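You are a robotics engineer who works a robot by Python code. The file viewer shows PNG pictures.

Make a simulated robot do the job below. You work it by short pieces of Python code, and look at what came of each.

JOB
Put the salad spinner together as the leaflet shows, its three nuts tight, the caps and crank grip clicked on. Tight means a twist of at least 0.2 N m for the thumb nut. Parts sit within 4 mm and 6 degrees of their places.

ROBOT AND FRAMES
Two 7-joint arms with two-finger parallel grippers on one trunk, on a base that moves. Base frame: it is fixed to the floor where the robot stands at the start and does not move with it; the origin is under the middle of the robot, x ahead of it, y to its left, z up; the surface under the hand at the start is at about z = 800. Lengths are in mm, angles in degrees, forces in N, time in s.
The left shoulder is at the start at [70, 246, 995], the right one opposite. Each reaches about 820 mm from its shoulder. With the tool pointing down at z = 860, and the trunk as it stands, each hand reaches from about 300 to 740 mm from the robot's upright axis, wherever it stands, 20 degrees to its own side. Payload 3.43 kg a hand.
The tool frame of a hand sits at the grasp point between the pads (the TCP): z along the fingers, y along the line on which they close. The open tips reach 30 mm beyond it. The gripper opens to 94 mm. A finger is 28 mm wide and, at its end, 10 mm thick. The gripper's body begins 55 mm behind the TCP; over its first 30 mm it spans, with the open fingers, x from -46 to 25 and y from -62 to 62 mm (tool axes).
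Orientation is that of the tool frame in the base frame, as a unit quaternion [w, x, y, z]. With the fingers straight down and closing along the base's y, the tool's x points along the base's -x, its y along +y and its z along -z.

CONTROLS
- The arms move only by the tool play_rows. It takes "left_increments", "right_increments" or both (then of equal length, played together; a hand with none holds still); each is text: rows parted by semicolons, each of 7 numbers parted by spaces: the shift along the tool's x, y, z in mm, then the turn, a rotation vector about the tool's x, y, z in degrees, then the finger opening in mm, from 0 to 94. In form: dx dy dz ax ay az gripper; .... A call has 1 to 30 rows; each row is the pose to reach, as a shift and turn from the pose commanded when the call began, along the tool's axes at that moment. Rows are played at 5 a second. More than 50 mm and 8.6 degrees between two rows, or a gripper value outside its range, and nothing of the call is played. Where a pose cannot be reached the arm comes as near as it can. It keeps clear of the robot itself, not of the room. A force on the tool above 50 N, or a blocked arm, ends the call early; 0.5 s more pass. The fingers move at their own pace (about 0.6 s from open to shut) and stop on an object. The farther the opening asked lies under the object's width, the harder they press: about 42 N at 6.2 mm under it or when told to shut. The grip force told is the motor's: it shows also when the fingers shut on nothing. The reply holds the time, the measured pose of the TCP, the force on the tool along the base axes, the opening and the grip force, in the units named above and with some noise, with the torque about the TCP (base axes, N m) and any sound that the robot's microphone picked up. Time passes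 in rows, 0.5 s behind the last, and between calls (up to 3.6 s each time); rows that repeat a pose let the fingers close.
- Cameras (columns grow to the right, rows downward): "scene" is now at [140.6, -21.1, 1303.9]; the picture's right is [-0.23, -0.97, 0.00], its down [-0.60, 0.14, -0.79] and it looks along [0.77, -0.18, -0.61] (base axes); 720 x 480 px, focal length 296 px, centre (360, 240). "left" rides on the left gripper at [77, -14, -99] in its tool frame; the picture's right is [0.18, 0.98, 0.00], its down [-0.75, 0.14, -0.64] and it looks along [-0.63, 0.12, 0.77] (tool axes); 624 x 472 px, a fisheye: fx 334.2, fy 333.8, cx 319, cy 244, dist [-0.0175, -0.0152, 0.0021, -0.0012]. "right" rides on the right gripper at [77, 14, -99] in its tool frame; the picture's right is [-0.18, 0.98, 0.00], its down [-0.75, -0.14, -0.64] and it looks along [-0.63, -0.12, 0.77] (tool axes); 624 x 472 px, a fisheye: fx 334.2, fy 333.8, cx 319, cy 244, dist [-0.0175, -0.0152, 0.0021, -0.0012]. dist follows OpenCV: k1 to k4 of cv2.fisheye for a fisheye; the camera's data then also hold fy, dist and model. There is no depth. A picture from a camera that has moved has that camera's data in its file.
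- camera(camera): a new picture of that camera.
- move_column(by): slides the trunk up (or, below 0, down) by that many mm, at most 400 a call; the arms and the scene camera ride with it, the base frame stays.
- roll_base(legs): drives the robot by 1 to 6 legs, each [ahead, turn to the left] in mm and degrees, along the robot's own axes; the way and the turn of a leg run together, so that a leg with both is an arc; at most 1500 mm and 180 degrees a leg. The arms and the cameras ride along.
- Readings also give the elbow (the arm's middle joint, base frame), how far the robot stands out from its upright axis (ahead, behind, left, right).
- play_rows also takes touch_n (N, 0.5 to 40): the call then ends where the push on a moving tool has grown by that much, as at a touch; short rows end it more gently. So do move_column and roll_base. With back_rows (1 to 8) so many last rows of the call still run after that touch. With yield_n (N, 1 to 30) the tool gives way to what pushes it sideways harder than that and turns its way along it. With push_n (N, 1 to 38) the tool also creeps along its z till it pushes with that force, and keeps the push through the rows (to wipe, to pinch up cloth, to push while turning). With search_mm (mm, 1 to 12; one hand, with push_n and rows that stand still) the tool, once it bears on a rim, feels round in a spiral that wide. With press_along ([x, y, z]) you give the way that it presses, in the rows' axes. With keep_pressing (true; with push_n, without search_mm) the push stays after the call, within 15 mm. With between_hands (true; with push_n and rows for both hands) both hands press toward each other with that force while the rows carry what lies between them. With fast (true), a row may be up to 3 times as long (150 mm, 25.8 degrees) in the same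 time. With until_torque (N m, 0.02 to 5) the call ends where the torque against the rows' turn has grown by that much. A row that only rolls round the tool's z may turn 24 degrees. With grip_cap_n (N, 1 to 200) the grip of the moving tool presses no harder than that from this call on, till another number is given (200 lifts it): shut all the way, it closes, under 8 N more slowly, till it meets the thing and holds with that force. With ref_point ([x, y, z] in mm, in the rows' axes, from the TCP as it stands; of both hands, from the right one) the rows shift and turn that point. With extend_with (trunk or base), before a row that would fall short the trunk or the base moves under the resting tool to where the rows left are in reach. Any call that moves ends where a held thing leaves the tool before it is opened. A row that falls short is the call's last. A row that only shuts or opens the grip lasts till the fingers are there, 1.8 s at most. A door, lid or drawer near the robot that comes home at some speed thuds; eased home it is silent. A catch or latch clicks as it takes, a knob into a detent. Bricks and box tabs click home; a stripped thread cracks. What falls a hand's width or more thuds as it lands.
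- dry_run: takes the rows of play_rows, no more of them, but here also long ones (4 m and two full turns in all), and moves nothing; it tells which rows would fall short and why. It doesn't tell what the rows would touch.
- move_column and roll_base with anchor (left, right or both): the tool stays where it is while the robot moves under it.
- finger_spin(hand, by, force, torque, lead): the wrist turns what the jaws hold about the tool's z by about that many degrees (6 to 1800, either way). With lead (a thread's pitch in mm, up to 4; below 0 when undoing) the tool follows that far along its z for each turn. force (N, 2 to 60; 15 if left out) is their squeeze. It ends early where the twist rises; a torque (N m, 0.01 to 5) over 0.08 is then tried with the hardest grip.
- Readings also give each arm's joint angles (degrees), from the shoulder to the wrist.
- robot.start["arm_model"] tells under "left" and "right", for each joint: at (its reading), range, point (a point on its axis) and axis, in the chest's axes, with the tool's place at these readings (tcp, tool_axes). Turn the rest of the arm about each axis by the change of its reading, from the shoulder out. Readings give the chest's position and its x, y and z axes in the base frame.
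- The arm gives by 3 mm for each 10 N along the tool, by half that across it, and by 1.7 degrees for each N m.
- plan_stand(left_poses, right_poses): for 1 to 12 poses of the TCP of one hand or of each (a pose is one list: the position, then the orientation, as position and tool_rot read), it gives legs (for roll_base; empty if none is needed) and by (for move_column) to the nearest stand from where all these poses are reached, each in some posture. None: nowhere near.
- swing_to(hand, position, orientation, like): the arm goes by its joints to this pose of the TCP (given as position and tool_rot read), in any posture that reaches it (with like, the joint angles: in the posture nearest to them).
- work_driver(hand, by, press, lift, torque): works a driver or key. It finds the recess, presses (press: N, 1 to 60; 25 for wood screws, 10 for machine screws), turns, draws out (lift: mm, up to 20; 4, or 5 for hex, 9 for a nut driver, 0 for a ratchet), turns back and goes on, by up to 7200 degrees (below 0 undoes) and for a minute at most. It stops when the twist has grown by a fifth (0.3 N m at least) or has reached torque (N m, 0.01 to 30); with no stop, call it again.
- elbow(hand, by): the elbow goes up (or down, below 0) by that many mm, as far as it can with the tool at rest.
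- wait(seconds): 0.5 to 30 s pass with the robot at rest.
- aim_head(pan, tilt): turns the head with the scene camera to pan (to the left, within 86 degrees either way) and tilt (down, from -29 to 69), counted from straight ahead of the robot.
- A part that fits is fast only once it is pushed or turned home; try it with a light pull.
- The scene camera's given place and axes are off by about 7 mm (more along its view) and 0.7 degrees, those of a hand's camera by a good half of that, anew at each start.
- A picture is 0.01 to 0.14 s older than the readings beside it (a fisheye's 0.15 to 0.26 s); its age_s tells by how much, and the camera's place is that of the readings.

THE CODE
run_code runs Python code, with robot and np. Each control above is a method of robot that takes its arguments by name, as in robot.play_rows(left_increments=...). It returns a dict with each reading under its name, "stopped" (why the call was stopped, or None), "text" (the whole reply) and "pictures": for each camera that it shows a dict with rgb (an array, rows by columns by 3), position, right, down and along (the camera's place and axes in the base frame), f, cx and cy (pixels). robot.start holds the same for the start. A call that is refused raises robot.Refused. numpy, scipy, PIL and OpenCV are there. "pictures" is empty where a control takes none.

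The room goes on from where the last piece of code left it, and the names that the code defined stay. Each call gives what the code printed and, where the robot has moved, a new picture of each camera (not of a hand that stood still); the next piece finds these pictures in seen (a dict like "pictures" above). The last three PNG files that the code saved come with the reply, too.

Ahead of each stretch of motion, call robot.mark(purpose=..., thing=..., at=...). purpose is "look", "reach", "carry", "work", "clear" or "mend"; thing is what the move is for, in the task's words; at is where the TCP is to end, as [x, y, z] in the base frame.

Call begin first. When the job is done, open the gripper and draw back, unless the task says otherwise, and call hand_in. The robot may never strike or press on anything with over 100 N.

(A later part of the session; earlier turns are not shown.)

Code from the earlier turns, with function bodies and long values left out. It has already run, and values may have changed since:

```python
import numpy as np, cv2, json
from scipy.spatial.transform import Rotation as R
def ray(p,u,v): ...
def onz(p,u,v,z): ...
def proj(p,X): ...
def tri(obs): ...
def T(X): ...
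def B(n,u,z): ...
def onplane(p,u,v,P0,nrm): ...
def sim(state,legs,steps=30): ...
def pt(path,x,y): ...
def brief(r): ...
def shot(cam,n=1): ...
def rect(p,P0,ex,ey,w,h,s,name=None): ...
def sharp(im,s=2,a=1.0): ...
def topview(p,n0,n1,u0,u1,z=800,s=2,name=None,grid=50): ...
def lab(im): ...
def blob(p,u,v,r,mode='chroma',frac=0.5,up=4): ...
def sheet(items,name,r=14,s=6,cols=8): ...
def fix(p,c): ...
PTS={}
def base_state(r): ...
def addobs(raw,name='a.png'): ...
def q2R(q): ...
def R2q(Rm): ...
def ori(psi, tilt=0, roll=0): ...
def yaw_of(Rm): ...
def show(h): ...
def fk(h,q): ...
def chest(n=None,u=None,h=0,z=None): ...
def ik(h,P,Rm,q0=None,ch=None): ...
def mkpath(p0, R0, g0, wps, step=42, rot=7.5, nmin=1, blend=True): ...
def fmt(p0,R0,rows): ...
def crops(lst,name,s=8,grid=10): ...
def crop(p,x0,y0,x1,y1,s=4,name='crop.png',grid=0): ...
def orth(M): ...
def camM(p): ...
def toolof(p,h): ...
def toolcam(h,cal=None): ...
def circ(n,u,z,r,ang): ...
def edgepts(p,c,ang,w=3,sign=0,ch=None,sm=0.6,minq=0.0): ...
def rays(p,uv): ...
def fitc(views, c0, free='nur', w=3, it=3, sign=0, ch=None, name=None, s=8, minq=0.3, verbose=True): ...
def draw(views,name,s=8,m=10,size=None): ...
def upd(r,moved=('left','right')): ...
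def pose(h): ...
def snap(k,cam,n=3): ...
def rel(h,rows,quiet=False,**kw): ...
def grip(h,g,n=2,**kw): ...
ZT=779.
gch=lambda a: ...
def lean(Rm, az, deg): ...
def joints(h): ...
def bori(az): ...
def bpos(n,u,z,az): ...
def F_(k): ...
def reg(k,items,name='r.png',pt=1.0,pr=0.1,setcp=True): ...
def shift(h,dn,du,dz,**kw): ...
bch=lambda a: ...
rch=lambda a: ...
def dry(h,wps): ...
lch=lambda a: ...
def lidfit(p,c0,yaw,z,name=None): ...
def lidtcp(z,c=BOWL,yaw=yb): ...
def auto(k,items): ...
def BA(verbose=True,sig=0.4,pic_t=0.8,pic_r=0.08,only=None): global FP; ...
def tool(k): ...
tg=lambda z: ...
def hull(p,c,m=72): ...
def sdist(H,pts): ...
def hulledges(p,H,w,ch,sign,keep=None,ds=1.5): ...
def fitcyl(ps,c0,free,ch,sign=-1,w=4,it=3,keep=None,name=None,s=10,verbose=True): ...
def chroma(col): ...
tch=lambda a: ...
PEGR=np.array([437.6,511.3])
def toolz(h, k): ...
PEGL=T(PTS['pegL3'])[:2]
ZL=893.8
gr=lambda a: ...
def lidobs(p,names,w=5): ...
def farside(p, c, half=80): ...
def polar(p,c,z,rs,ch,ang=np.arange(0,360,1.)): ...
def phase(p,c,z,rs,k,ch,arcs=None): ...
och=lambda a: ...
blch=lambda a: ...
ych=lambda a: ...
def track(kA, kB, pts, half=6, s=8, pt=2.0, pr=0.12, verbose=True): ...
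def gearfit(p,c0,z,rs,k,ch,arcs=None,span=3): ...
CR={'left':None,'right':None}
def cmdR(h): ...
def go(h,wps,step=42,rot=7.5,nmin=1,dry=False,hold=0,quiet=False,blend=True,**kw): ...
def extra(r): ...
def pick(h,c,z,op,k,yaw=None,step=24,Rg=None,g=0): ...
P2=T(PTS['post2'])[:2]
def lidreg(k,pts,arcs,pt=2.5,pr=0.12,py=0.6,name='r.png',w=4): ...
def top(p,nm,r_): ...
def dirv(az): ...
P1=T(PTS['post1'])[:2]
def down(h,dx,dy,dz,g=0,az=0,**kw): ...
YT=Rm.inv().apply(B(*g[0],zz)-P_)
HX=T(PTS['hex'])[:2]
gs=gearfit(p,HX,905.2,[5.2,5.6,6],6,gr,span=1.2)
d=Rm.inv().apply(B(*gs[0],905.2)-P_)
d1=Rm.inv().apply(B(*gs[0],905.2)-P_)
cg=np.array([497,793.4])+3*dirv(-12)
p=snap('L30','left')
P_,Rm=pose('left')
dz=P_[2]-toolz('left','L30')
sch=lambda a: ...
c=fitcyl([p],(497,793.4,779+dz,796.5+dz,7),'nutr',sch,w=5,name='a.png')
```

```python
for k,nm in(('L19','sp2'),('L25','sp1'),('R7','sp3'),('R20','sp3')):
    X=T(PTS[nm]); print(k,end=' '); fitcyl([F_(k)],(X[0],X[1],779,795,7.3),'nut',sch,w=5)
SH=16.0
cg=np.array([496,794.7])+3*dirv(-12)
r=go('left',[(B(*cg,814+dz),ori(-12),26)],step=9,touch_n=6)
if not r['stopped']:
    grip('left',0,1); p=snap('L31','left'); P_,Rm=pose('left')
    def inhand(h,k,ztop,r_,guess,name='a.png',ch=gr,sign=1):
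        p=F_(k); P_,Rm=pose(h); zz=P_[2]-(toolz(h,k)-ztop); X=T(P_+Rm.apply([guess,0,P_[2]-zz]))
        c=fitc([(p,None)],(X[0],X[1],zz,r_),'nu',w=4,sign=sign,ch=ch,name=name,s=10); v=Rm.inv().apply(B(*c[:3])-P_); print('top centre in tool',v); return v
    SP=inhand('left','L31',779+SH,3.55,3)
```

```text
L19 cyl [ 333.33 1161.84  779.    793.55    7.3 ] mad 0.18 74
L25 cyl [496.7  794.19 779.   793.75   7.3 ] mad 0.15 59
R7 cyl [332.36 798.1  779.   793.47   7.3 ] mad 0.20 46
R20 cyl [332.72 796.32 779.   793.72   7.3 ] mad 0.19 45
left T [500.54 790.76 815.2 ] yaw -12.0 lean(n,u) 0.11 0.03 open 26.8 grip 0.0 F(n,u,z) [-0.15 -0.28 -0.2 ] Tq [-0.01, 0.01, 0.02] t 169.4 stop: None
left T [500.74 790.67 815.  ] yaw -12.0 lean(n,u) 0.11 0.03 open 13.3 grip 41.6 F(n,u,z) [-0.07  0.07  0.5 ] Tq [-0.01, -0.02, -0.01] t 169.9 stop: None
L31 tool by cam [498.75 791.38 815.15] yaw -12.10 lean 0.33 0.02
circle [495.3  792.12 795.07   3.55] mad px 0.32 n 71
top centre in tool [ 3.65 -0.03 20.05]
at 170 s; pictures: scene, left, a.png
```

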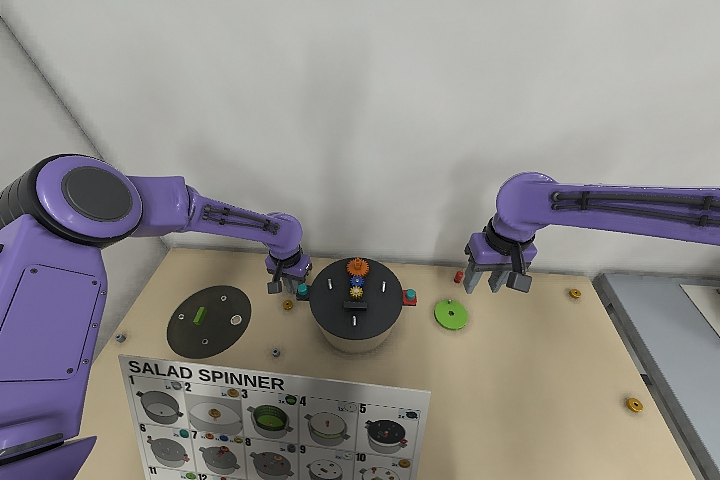

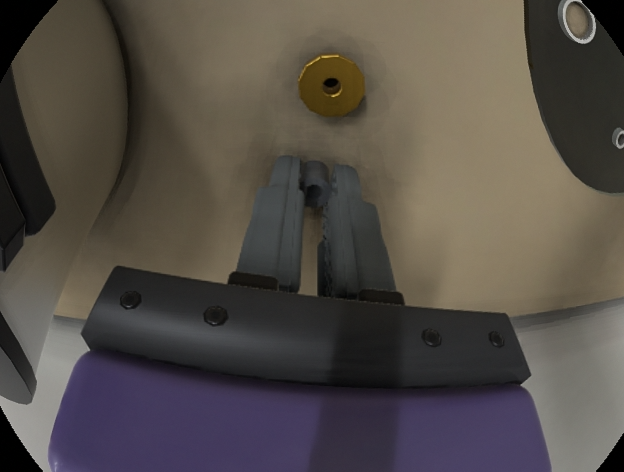

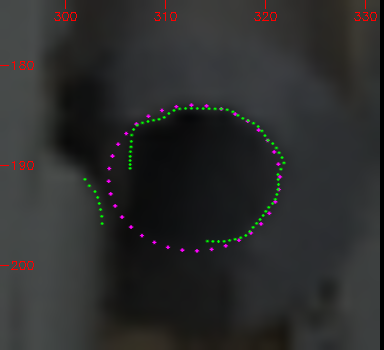

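```python
SH=14.8
def spacer_in(h,k,zb,x0,name='a.png'):
    p=F_(k); P_,Rm=pose(h); X=T(P_+Rm.apply([x0,0,zb]))
    c=fitcyl([p],(X[0],X[1],X[2],X[2]+SH,7.3),'nu',sch,w=3,keep=lambda a,n:abs(n[1])>0.8,name=name); v=Rm.inv().apply(B(*c[:3])-P_); print('base in tool',v); return v
zb=toolz('left','L31')-ZT; SP=spacer_in('left','L31',zb,3.1)
X=T(PTS['stL'])[:2]; yw=-8; tcp=X+SP[0]*dirv(yw)
robot.mark(purpose='carry',thing='spacer',at=list(B(*tcp,ZL+zb)))
P_,Rm=pose('left'); t=T(P_)
r=go('left',[(B(t[0],t[1]+1,900),ori(-12)),(B(485,775,985),ori(-10)),(B(tcp[0]+2,tcp[1]+8,1008),ori(yw)),(B(*tcp,1002),ori(yw)),(B(*tcp,986),ori(yw))],hold=1)
p=snap('L32','left'); crop(p,280,110,350,215,8,'b.png',10);
```

```text
cyl [496.23 792.49 779.06 793.86   7.3 ] mad 0.42 28
base in tool [ 2.9   0.51 36.08]
left T [447.65 683.95 987.3 ] yaw -8.0 lean(n,u) -0.11 -0.03 open 13.3 grip 41.8 F(n,u,z) [ 0.34 -0.37  0.3 ] Tq [0.01, -0.01, 0.02] t 172.3 stop: None
L32 tool by cam [448.12 684.31 985.36] yaw -7.99 lean -0.10 -0.05
at 172 s; pictures: scene, left, a.png, b.png
```

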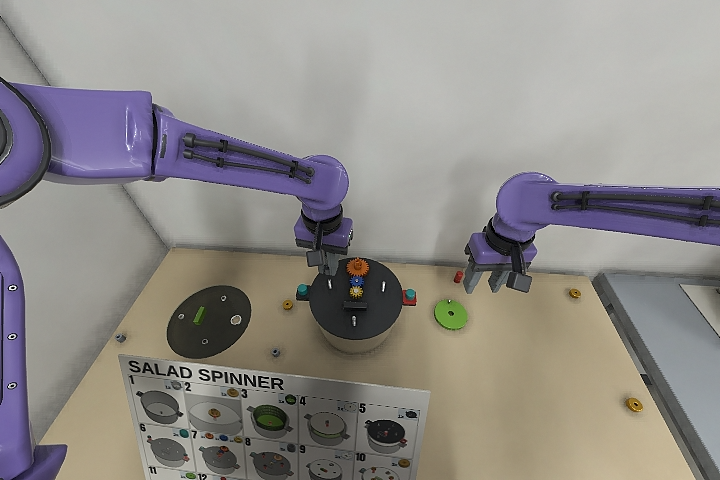

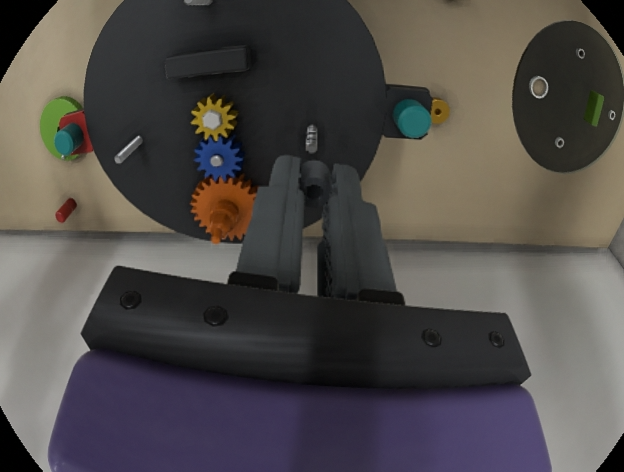

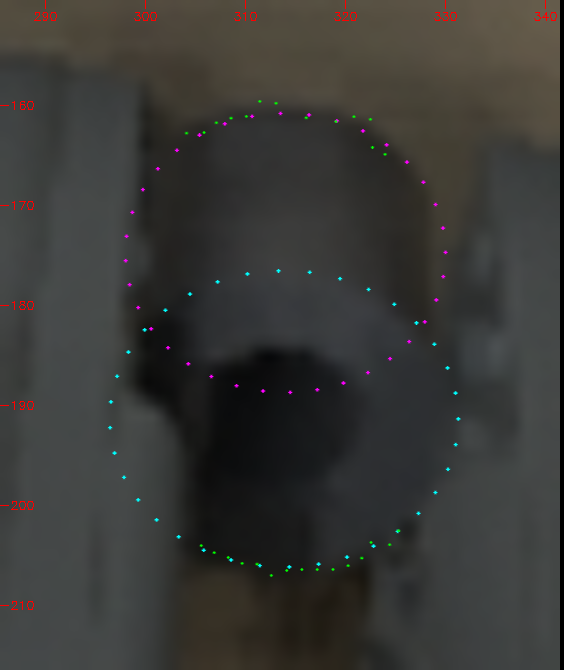

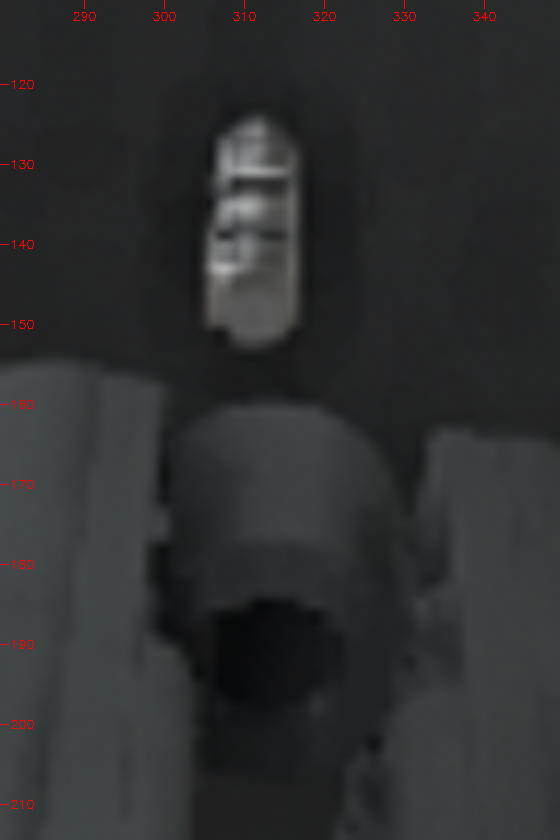

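```python
SP=np.array([3.05,0.1,zb])
def stud(p,nm,w=4):
    X=T(PTS[nm]); c=fitcyl([p],(X[0],X[1],ZL,X[2]-0.6,3.0),'nu',gr,w=w,verbose=False); return (nm,tuple(proj(p,B(c[0],c[1],X[2]))))
def postblob(p,nm,r_): return (nm,blob(p,*proj(p,PTS[nm]),r_,'chroma'))
ARC=[(-80,-25),(30,70),(110,160),(-160,-105)]
p=lidreg('L32',[stud(p,'stL'),stud(p,'stR'),postblob(p,'post1',10),postblob(p,'hex',13)],ARC)
P_,Rm=pose('left'); ST_=onz(p,*stud(p,'stL')[1],PTS['stL'][2]); d=Rm.inv().apply(ST_-P_); print('stud in tool',d,Rm.inv().apply(PTS['stL']-P_),Rm.inv().apply(onz(p,311,148.3,PTS['stL'][2])-P_))
r=down('left',d[0]-SP[0],d[1]-SP[1],d[2]-SP[2]-4)
p=snap('L33','left')
GP=lambda:[(B(*HX,903.5),14),(B(*P1,903.5),14),(B(*P2-[10,0],903.2),12),(B(*PEGL,909),12),(B(*PEGR,909),12)]
p=track('L32','L33',GP()+[('stR',4),('cvB',14),'cvF','cvN',('red',12)])
P_,Rm=pose('left'); d1=Rm.inv().apply(ST_-P_); print(d1,SP)
crop(p,280,110,350,215,8,'b.png',10);
```

```text
lidreg L32 pt res px [-0.1, -0.0, 1.2, -0.4, 0.1, 0.4, -0.1, 0.6] edge mad 0.11 43 tool [449.3  685.33 986.63] shift [1.17 1.02 1.27] dyaw -0.15
stud in tool [ 4.8  -1.55 62.26] [ 4.86 -1.63 62.26] [ 4.66 -1.55 62.26]
left T [445.99 683.39 964.7 ] yaw -8.0 lean(n,u) -0.11 -0.03 open 13.3 grip 41.9 F(n,u,z) [-0.15 -0.28  0.3 ] Tq [-0.01, -0.01, 0.01] t 173.5 stop: None
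L33 tool by cam [446.03 683.42 964.5 ] yaw -7.99 lean 0.07 0.07
track L32 L33 10 pts, max res px 1.76 tool [446.3  683.66 965.35]
[ 2.13  0.4  40.97] [ 3.05  0.1  36.07]
at 174 s; pictures: scene, left, r.png, b.png
```

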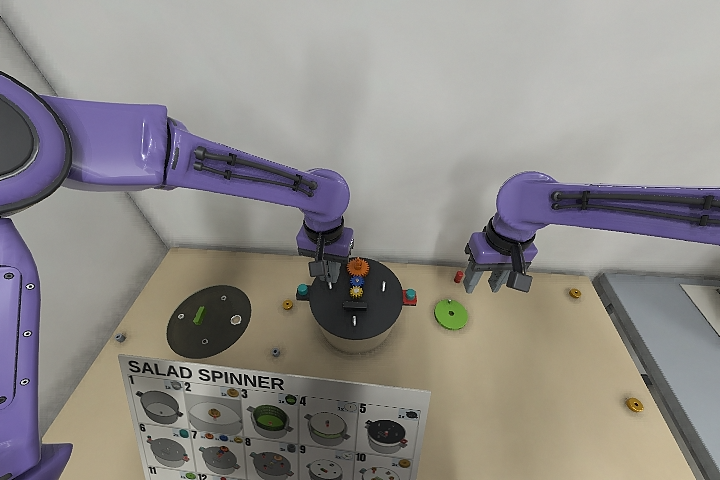

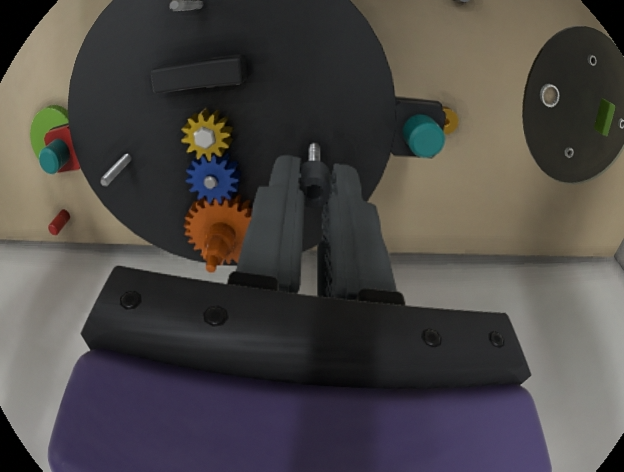

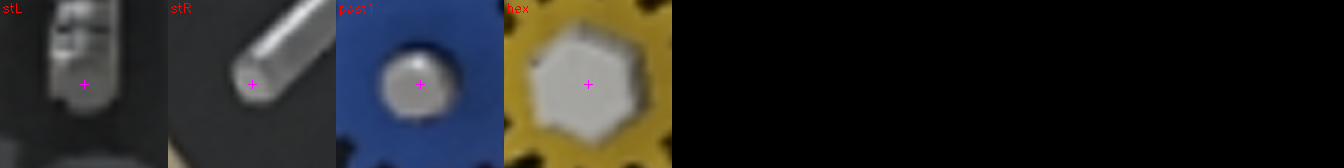

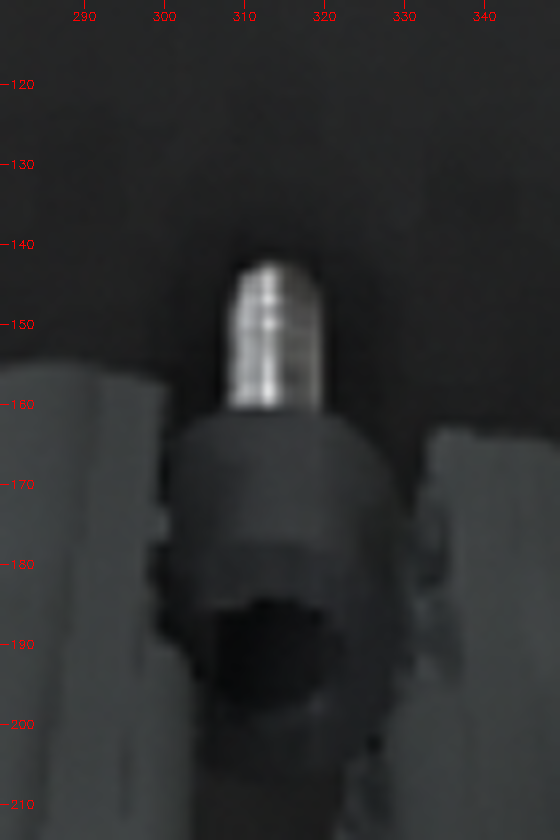

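```python
def studfoot(h,p,nm,z=ZL):
    P_,Rm=pose(h); X=T(PTS[nm]); c=fitcyl([p],(X[0],X[1],z,X[2],3.0),'nu',gr,w=3,keep=lambda a,n:a[1]<158,verbose=False); return Rm.inv().apply(B(c[0],c[1],X[2])-P_)
d2=studfoot('left',p,'stL'); print(d1,d2)
dx,dy=(d1+d2)[:2]/2-SP[:2]
r=rel('left',[[dx,dy,z,0,0,0,0] for z in(1.5,4,7,11,15,20,25,30,34,38)],touch_n=4)
p=snap('L34','left'); print('spacer bottom z',toolz('left','L34')-SP[2])
crop(p,280,110,350,215,6,'b.png',10);
```

```text
[ 2.13  0.4  40.97] [ 1.43  0.76 40.97]
left T [447.81 682.88 930.4 ] yaw -8.0 lean(n,u) -0.11 -0.03 open 13.3 grip 42.3 F(n,u,z) [-0.02 -0.42  0.6 ] Tq [-0.03, 0.01, 0.01] t 176.2 stop: stopped in row 10 (left hand): the force on the tool changed by as much as was asked; the commanded pose now lies on the row's line, as far along as the tool got
L34 tool by cam [446.57 683.03 930.43] yaw -8.00 lean 0.02 -0.01
spacer bottom z 894.339728467997
at 176 s; pictures: scene, left, b.png
```

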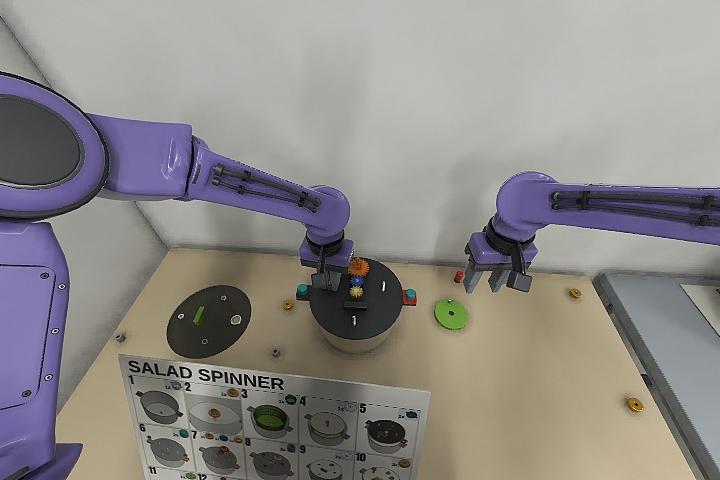

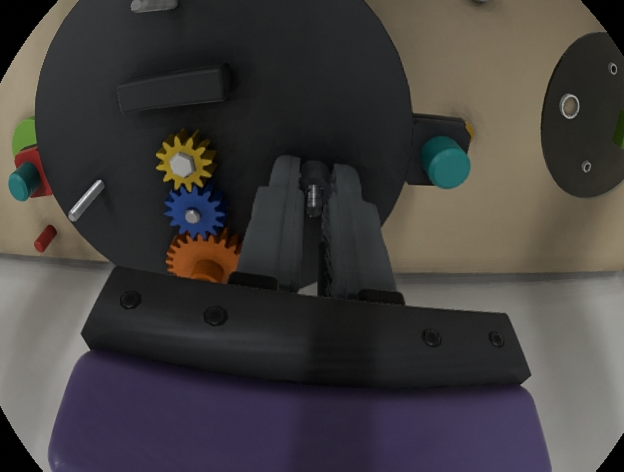

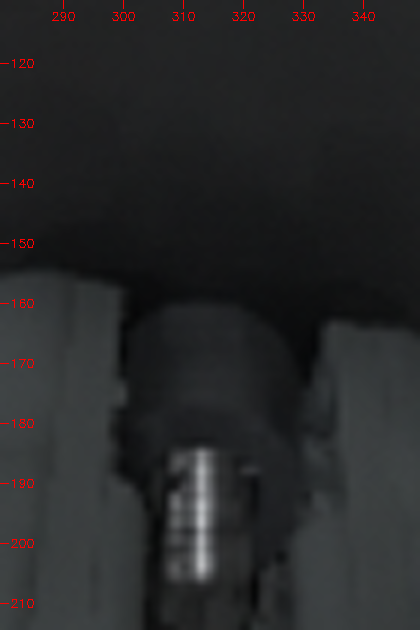

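```python
robot.mark(purpose='clear',thing='spacer',at=list(B(447,684,975)))
grip('left',28,1,quiet=True); P_,Rm=pose('left')
robot.mark(purpose='reach',thing='second spacer',at=list(B(332.5,796.8,814)))
r=go('left',[(P_+[0,0,42],None,28),(B(410,745,985),ori(-30),28),(B(338,797,930),ori(-58),28),(B(332.5,796.8,885),ori(-60),28),(B(332.5,796.8,858),ori(-60),28)],hold=1); joints('left')
p=snap('L35','left'); P_,Rm=pose('left'); dz=P_[2]-toolz('left','L35')
c=fitcyl([p],(332.5,796.8,779+dz,779+SH+dz,7.3),'nu',sch,w=6,name='a.png'); h_=fitc([(p,None)],(c[0],c[1],c[3],3.55),'nur',w=2,sign=1,ch=gr)
```

```text
left T [331.33 796.33 860.2 ] yaw -60.0 lean(n,u) -0.21 0.15 open 28.6 grip 0.0 F(n,u,z) [0.65 0.32 0.  ] Tq [0.03, -0.02, 0.05] t 179.5 stop: None
left q [134.0, 31.6, 21.5, 127.9, -65.4, -44.7, 18.2] elbow [ 223.  980. 1310.] wrist [ 330.  796. 1050.] stands [536.0, 272.0, 462.0, 482.0] chest [ -49.8  589.5 1153.1]
L35 tool by cam [330.85 797.37 860.41] yaw -60.07 lean -0.19 0.21
cyl [331.71 796.68 779.11 793.91   7.3 ] mad 0.30 63
circle [331.12 796.86 793.91   3.47] mad px 0.17 n 90
at 179 s; pictures: scene, left, a.png
```

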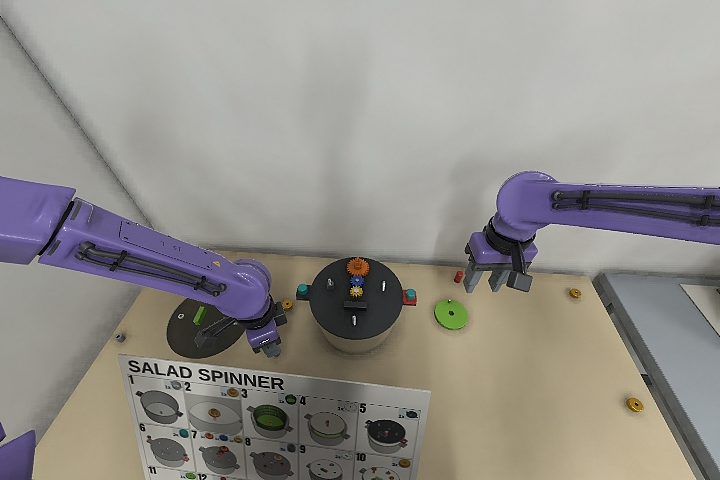

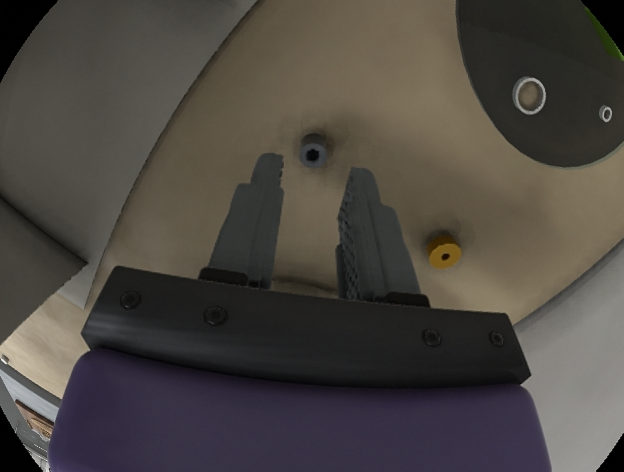

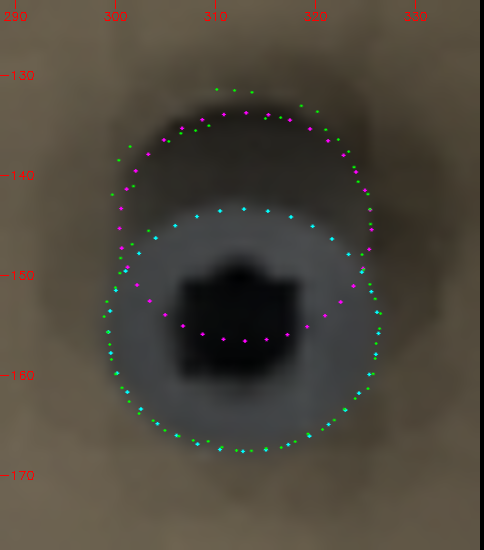

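```python
p=pick('left',(331.4,796.8),814+dz,26,'L36',yaw=-60); zb=toolz('left','L36')-ZT
SP=spacer_in('left','L36',zb,0); v=inhand('left','L36',779+SH,3.55,SP[0],name=None)
SP=np.array([(SP[0]+v[0])/2,0.1,zb])
X=T(PTS['stN'])[:2]; yw=-25; tcp=X+SP[0]*dirv(yw)
robot.mark(purpose='carry',thing='second spacer',at=list(B(*tcp,ZL+zb)))
t=T(pose('left')[0])
r=go('left',[(B(t[0]+2,t[1],880),ori(-58)),(B(350,745,990),ori(-38)),(B(tcp[0],tcp[1]+10,1008),ori(yw)),(B(*tcp,1002),ori(yw)),(B(*tcp,988),ori(yw))],hold=1); joints('left')
p=snap('L37','left'); crop(p,280,110,350,215,8,'b.png',10);
```

```text
left T [331.93 797.15 812.5 ] yaw -60.0 lean(n,u) -0.17 -0.32 open 13.6 grip 42.0 F(n,u,z) [-0.51 -0.33  0.3 ] Tq [0.0, 0.01, 0.0] t 181.2 stop: None
L36 tool by cam [332.04 796.86 812.12] yaw -60.16 lean -0.07 -0.37
cyl [331.87 797.06 778.81 793.61   7.3 ] mad 0.37 27
base in tool [ 0.42  0.1  33.31]
circle [332.31 796.61 793.61   3.55] mad px 1.12 n 84
top centre in tool [-0.26  0.19 18.51]
left T [362.45 624.68 988.7 ] yaw -25.0 lean(n,u) -0.10 -0.13 open 13.6 grip 42.0 F(n,u,z) [-0.43 -0.12 -1.5 ] Tq [0.03, -0.02, -0.01] t 183.8 stop: None
left q [144.3, 6.0, 41.8, 111.3, -20.7, -58.1, 49.4] elbow [ 204.  851. 1377.] wrist [ 361.  623. 1178.] stands [536.0, 272.0, 327.0, 483.0] chest [ -49.7  589.1 1153.6]
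L37 tool by cam [361.78 624.47 988.37] yaw -25.07 lean -0.04 -0.08
at 184 s; pictures: scene, left, a.png, b.png
```

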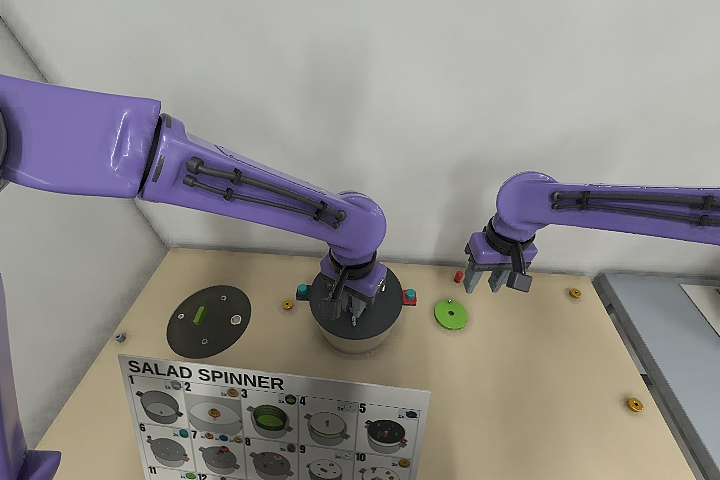

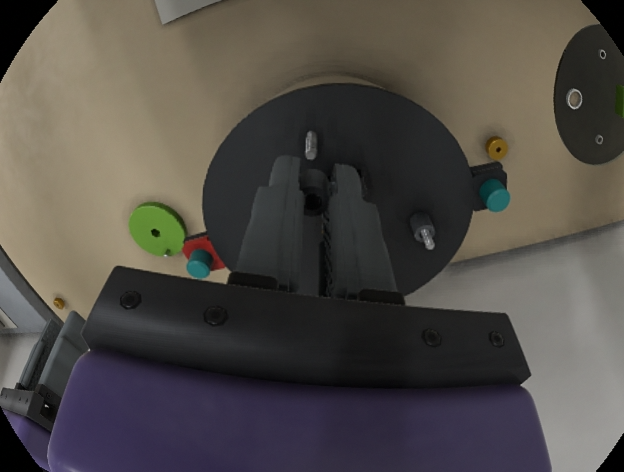

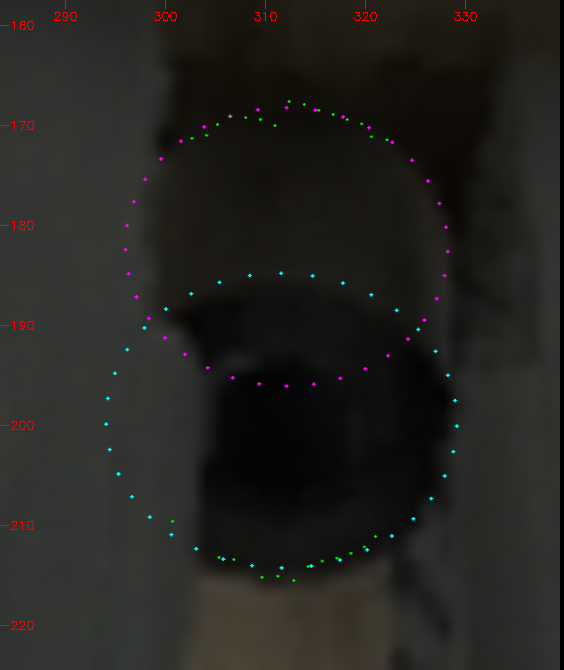

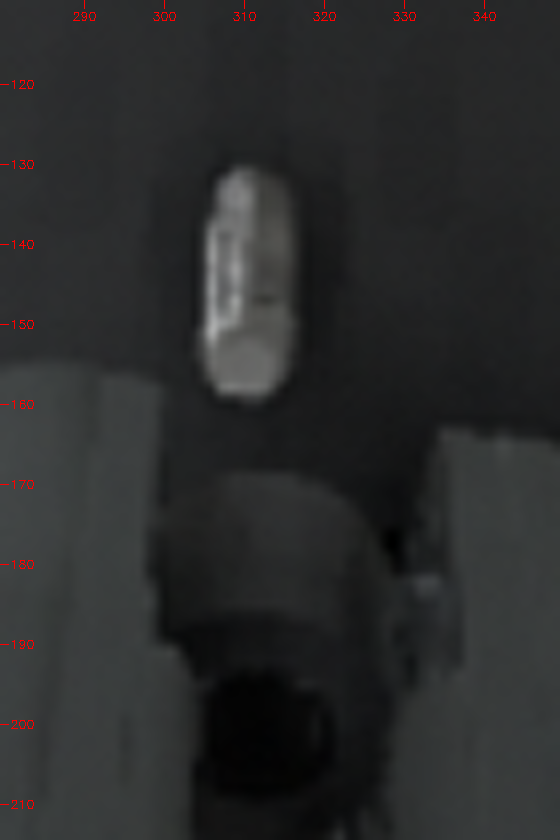

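```python
def put_spacer(kA,kB,kC,nm,SP,others,trk,arcs):
    h='left'; p=F_(kA); ob=[stud(p,nm)]+others
    p=lidreg(kA,ob,arcs,name='r.png'); P_,Rm=pose(h); ST_=onz(p,*stud(p,nm)[1],PTS[nm][2]); d=Rm.inv().apply(ST_-P_); print('stud in tool',d)
    down(h,d[0]-SP[0],d[1]-SP[1],d[2]-SP[2]-4,quiet=True)
    p=snap(kB,h); p=track(kA,kB,trk); P_,Rm=pose(h); d1=Rm.inv().apply(ST_-P_); d2=studfoot(h,p,nm); print(d1,d2,SP)
    crop(p,280,110,350,215,6,'a.png',10)
    dx,dy=(d1+d2)[:2]/2-SP[:2]
    if np.hypot(*(d1-d2)[:2])>1.6 or np.hypot(dx,dy)>3: print('check'); return
    r=rel(h,[[dx,dy,z,0,0,0,0] for z in(1.5,4,7,11,15,20,25,30,34,38)],touch_n=4)
    p=snap(kC,h); print('spacer bottom z',toolz(h,kC)-SP[2]); crop(p,280,110,350,225,6,'b.png',10)
print(onz(toolcam('left'),312,201,zb-SH))
put_spacer('L37','L38','L39','stN',SP,[('stL',(429.5,246))],[(B(*PEGL,909),12),(B(*PEGR,909),12),('stL',4),('cvB',14),'cvF','cvN',('nut3',15),('ghole',10)],[(-150,-110),(30,70),(110,170),(-190,-150)])
```

```text
[-0.12  0.27 18.51]
lidreg L37 pt res px [0.1, -0.9, 0.3, -0.4] edge mad 0.27 59 tool [363.55 625.2  989.23] shift [1.77 0.72 0.86] dyaw -0.01
stud in tool [-0.28 -1.13 64.92]
L38 tool by cam [360.92 621.54 961.74] yaw -25.05 lean 0.07 -0.14
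track L37 L38 6 pts, max res px 0.67 tool [362.84 623.38 961.39]
[-0.03  0.56 37.06] [-0.14  0.23 37.06] [ 0.08  0.1  33.31]
left T [361.85 622.38 958.7 ] yaw -25.1 lean(n,u) -0.21 -0.15 open 13.6 grip 42.1 F(n,u,z) [-0.2   0.36 -0.6 ] Tq [0.05, 0.05, 0.01] t 186.4 stop: stopped in row 4 (left hand): the force on the tool changed by as much as was asked; the commanded pose now lies on the row's line, as far along as the tool got
L39 tool by cam [362.71 621.97 957.91] yaw -25.19 lean -0.07 -0.01
spacer bottom z 924.9953201421525
at 186 s; pictures: scene, left, r.png, a.png, b.png
```

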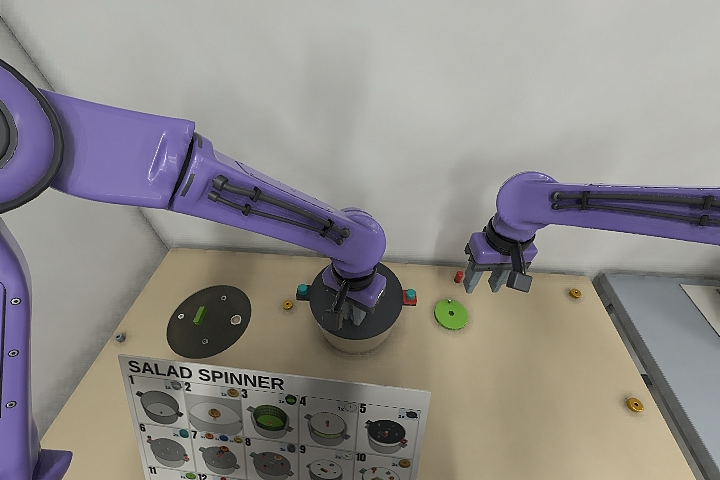

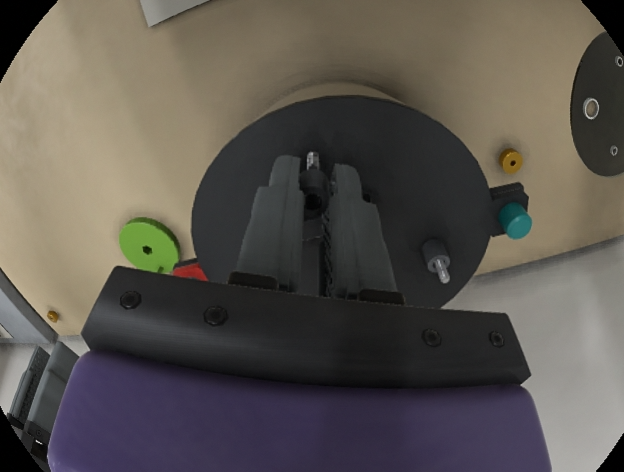

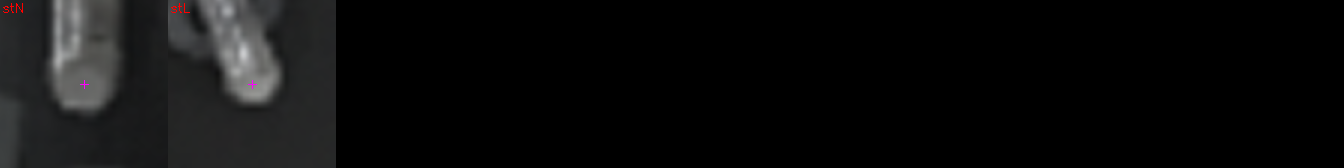

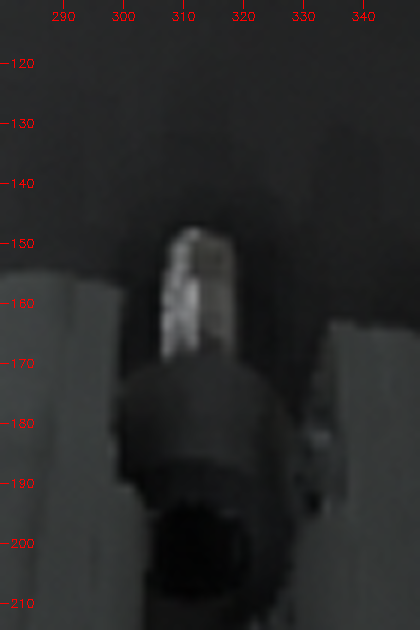

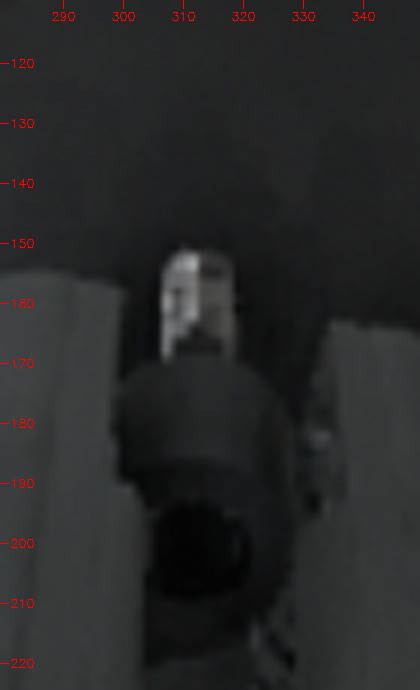

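```python
p=track('L38','L39',[(B(*PEGL,909),12),('stL',4),('cvB',14),'cvF',('nut3',15),('ghole',10)]); P_,Rm=pose('left')
print(Rm.inv().apply(PTS['stN']-P_),studfoot('left',p,'stN'))
tc=toolcam('left'); print(onz(tc,312.3,150.5,33.3+30.5),onz(tc,312.3,168.2,33.3))
print('first spacer, stud through it',onz(tc,313,184,36.07-SH),onz(tc,313,159.5,36.07))
```

```text
track L38 L39 6 pts, max res px 0.14 tool [362.56 623.36 957.78]
[ 0.27  0.66 33.45] [-0.47  0.15 33.46]
[ 2.86 -0.56 63.8 ] [ 7.64 -1.13 33.3 ]
first spacer, stud through it [ 6.46 -0.51 21.27] [10.63 -1.38 36.07]
at 186 s; pictures: none, as the robot has not moved
```

```python
r=rel('left',[[0,0,0,0,0,0,0]]*3,push_n=6,search_mm=2)
p=snap('L40','left'); print('spacer bottom z',toolz('left','L40')-SP[2]); crop(p,280,110,350,225,6,'b.png',10);
```

```text
left T [360.57 625.41 928.7 ] yaw -24.3 lean(n,u) 0.23 0.04 open 13.6 grip 42.3 F(n,u,z) [4.63 0.7  5.1 ] Tq [0.0, -0.06, -0.03] t 207.1 stop: None
   > the left tool went since the first touch: [-0.9, 2.4, 0.0]
L40 tool by cam [359.72 624.79 928.87] yaw -24.23 lean 0.27 -0.04
spacer bottom z 895.4723402311455
at 207 s; pictures: scene, left, b.png
```

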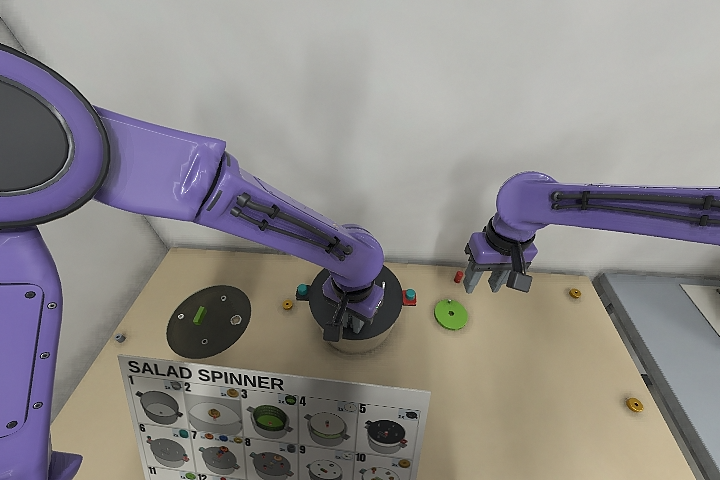

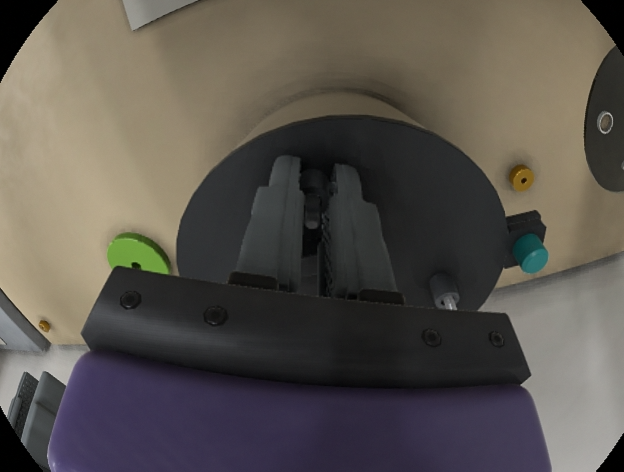

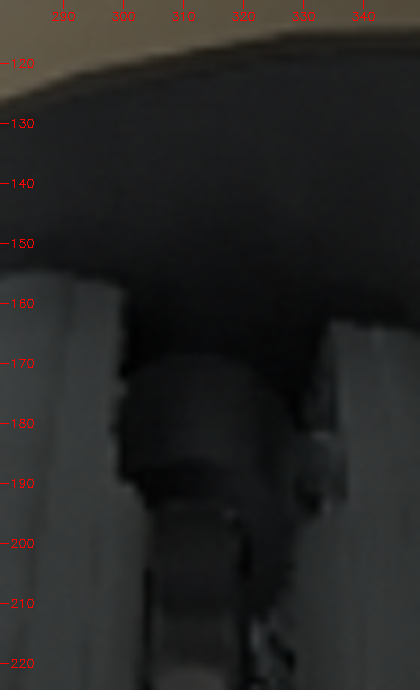

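```python
robot.mark(purpose='clear',thing='second spacer',at=list(B(361,625,975)))
rel('left',[[-0.5,0,-1,0,0,0,28]],quiet=True); P_,Rm=pose('left')
cg=np.array([333,1162.3])-4*dirv(88)
robot.mark(purpose='reach',thing='third spacer',at=list(B(*cg,814)))
wp=[(P_+[0,0,44],ori(-24),28),(B(385,760,1000),ori(10),28),(B(370,1050,960),ori(70),28),(B(cg[0]+3,cg[1]-8,900),ori(88),28),(B(*cg,880),ori(88),28),(B(*cg,858),ori(88),28)]
r=go('left',wp[:4]); joints('left')
```

```text
left T [ 335.41 1150.08  900.  ] yaw 87.9 lean(n,u) -0.31 0.14 open 28.2 grip 0.0 F(n,u,z) [-0.41  0.3   1.3 ] Tq [0.0, 0.01, -0.01] t 212.0 stop: None
left q [152.5, 37.8, -31.9, 99.6, -9.5, -44.4, 69.7] elbow [ 144. 1028. 1335.] wrist [ 335. 1150. 1091.] stands [536.0, 272.0, 615.0, 482.0] chest [ -49.7  589.3 1153.9]
at 212 s; pictures: scene, left
```

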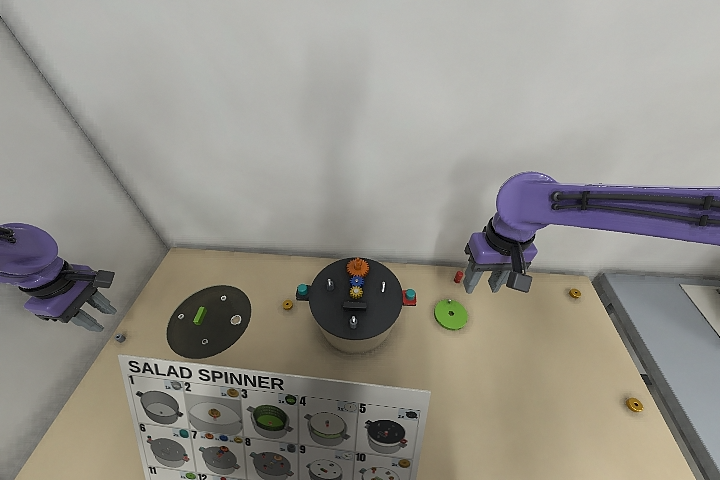

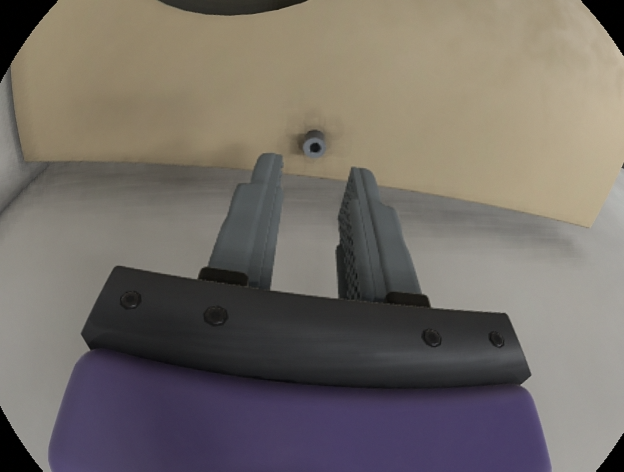

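```python
p=snap('L41','left'); P_,Rm=pose('left'); dz=P_[2]-toolz('left','L41')
c=fitcyl([p],(333,1162.3,779+dz,779+SH+dz,7.3),'nu',sch,w=6)
cg=c[:2]-4*dirv(88)
go('left',[(B(*cg,860),ori(88),28),(B(*cg,814+dz),ori(88),28)],step=26,quiet=True); grip('left',0,1); p=snap('L42','left'); zb=toolz('left','L42')-ZT
SP=spacer_in('left','L42',zb,-4); v=inhand('left','L42',779+SH,3.55,SP[0],name=None)
crop(p,280,150,350,235,8,'b.png',10);
```

```text
L41 tool by cam [ 336.36 1149.63  900.55] yaw 87.93 lean -0.31 0.13
cyl [ 333.05 1163.67  779.27  794.07    7.3 ] mad 0.25 48
left T [ 332.32 1161.06  814.2 ] yaw 87.9 lean(n,u) -0.16 0.20 open 13.7 grip 42.2 F(n,u,z) [-0.13 -1.2  -0.3 ] Tq [-0.01, 0.02, 0.03] t 214.1 stop: None
L42 tool by cam [ 333.62 1160.01  813.46] yaw 87.84 lean 0.04 0.05
cyl [ 332.39 1163.17  778.63  793.43    7.3 ] mad 0.40 25
base in tool [-3.08  1.38 34.83]
circle [ 334.6  1162.67  793.43    3.55] mad px 0.47 n 67
top centre in tool [-2.67 -0.86 20.03]
at 214 s; pictures: scene, left, a.png, b.png
```

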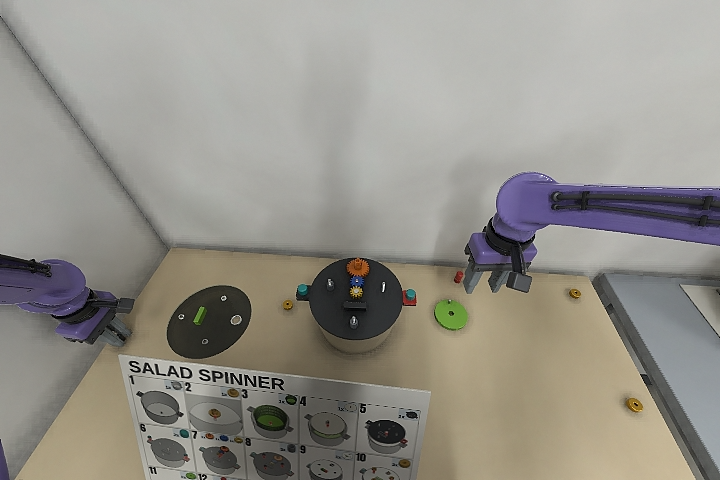

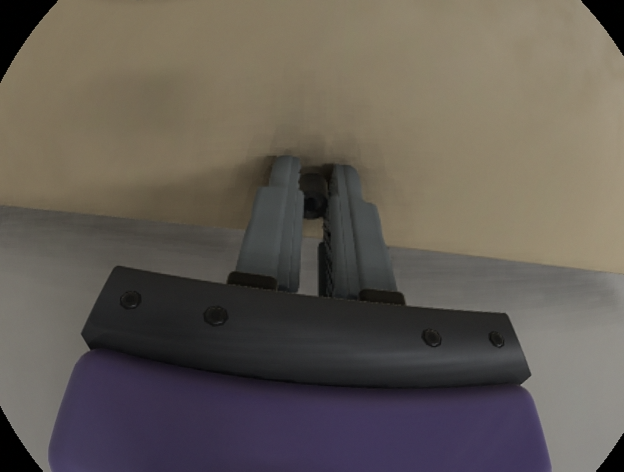

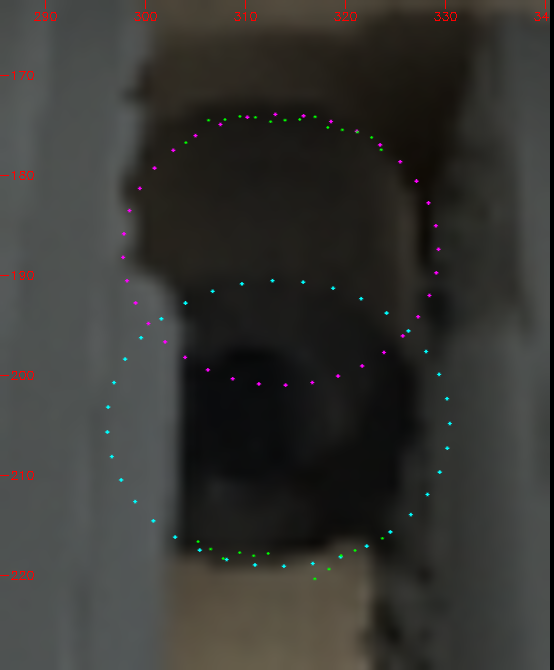

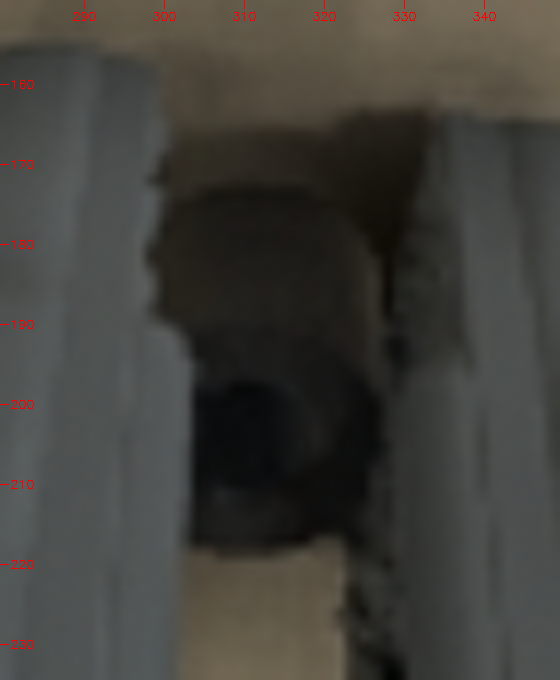

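```python
SP=np.array([-2.8,0.15,zb])
X=T(PTS['stR'])[:2]; yw=5; tcp=X+SP[0]*dirv(yw)
robot.mark(purpose='carry',thing='third spacer',at=list(B(*tcp,ZL+zb)))
t=T(pose('left')[0])
wp=[(B(t[0]+2,t[1]-10,870),ori(86)),(B(400,880,1005),ori(40)),(B(tcp[0]-2,tcp[1]+25,1012),ori(yw)),(B(*tcp,1003),ori(yw)),(B(*tcp,988),ori(yw))]
r=go('left',wp,dry=True)
if 'every row' in r['text']:
    r=go('left',wp,hold=1); joints('left')
    p=snap('L43','left'); crop(p,280,110,350,225,8,'b.png',10);
```

```text
18 every row is in reach
left T [444.02 571.14 988.9 ] yaw 5.2 lean(n,u) -0.06 -0.15 open 13.7 grip 42.1 F(n,u,z) [-0.18  0.79  0.4 ] Tq [-0.04, -0.01, 0.0] t 218.3 stop: None
left q [137.7, -10.8, 34.9, 84.9, -1.2, -65.3, 67.0] elbow [ 228.  769. 1344.] wrist [ 445.  571. 1180.] stands [552.0, 272.0, 311.0, 481.0] chest [ -48.   591.5 1153.5]
L43 tool by cam [444.82 569.83 989.9 ] yaw 5.24 lean -0.01 -0.22
at 218 s; pictures: scene, left, b.png
```

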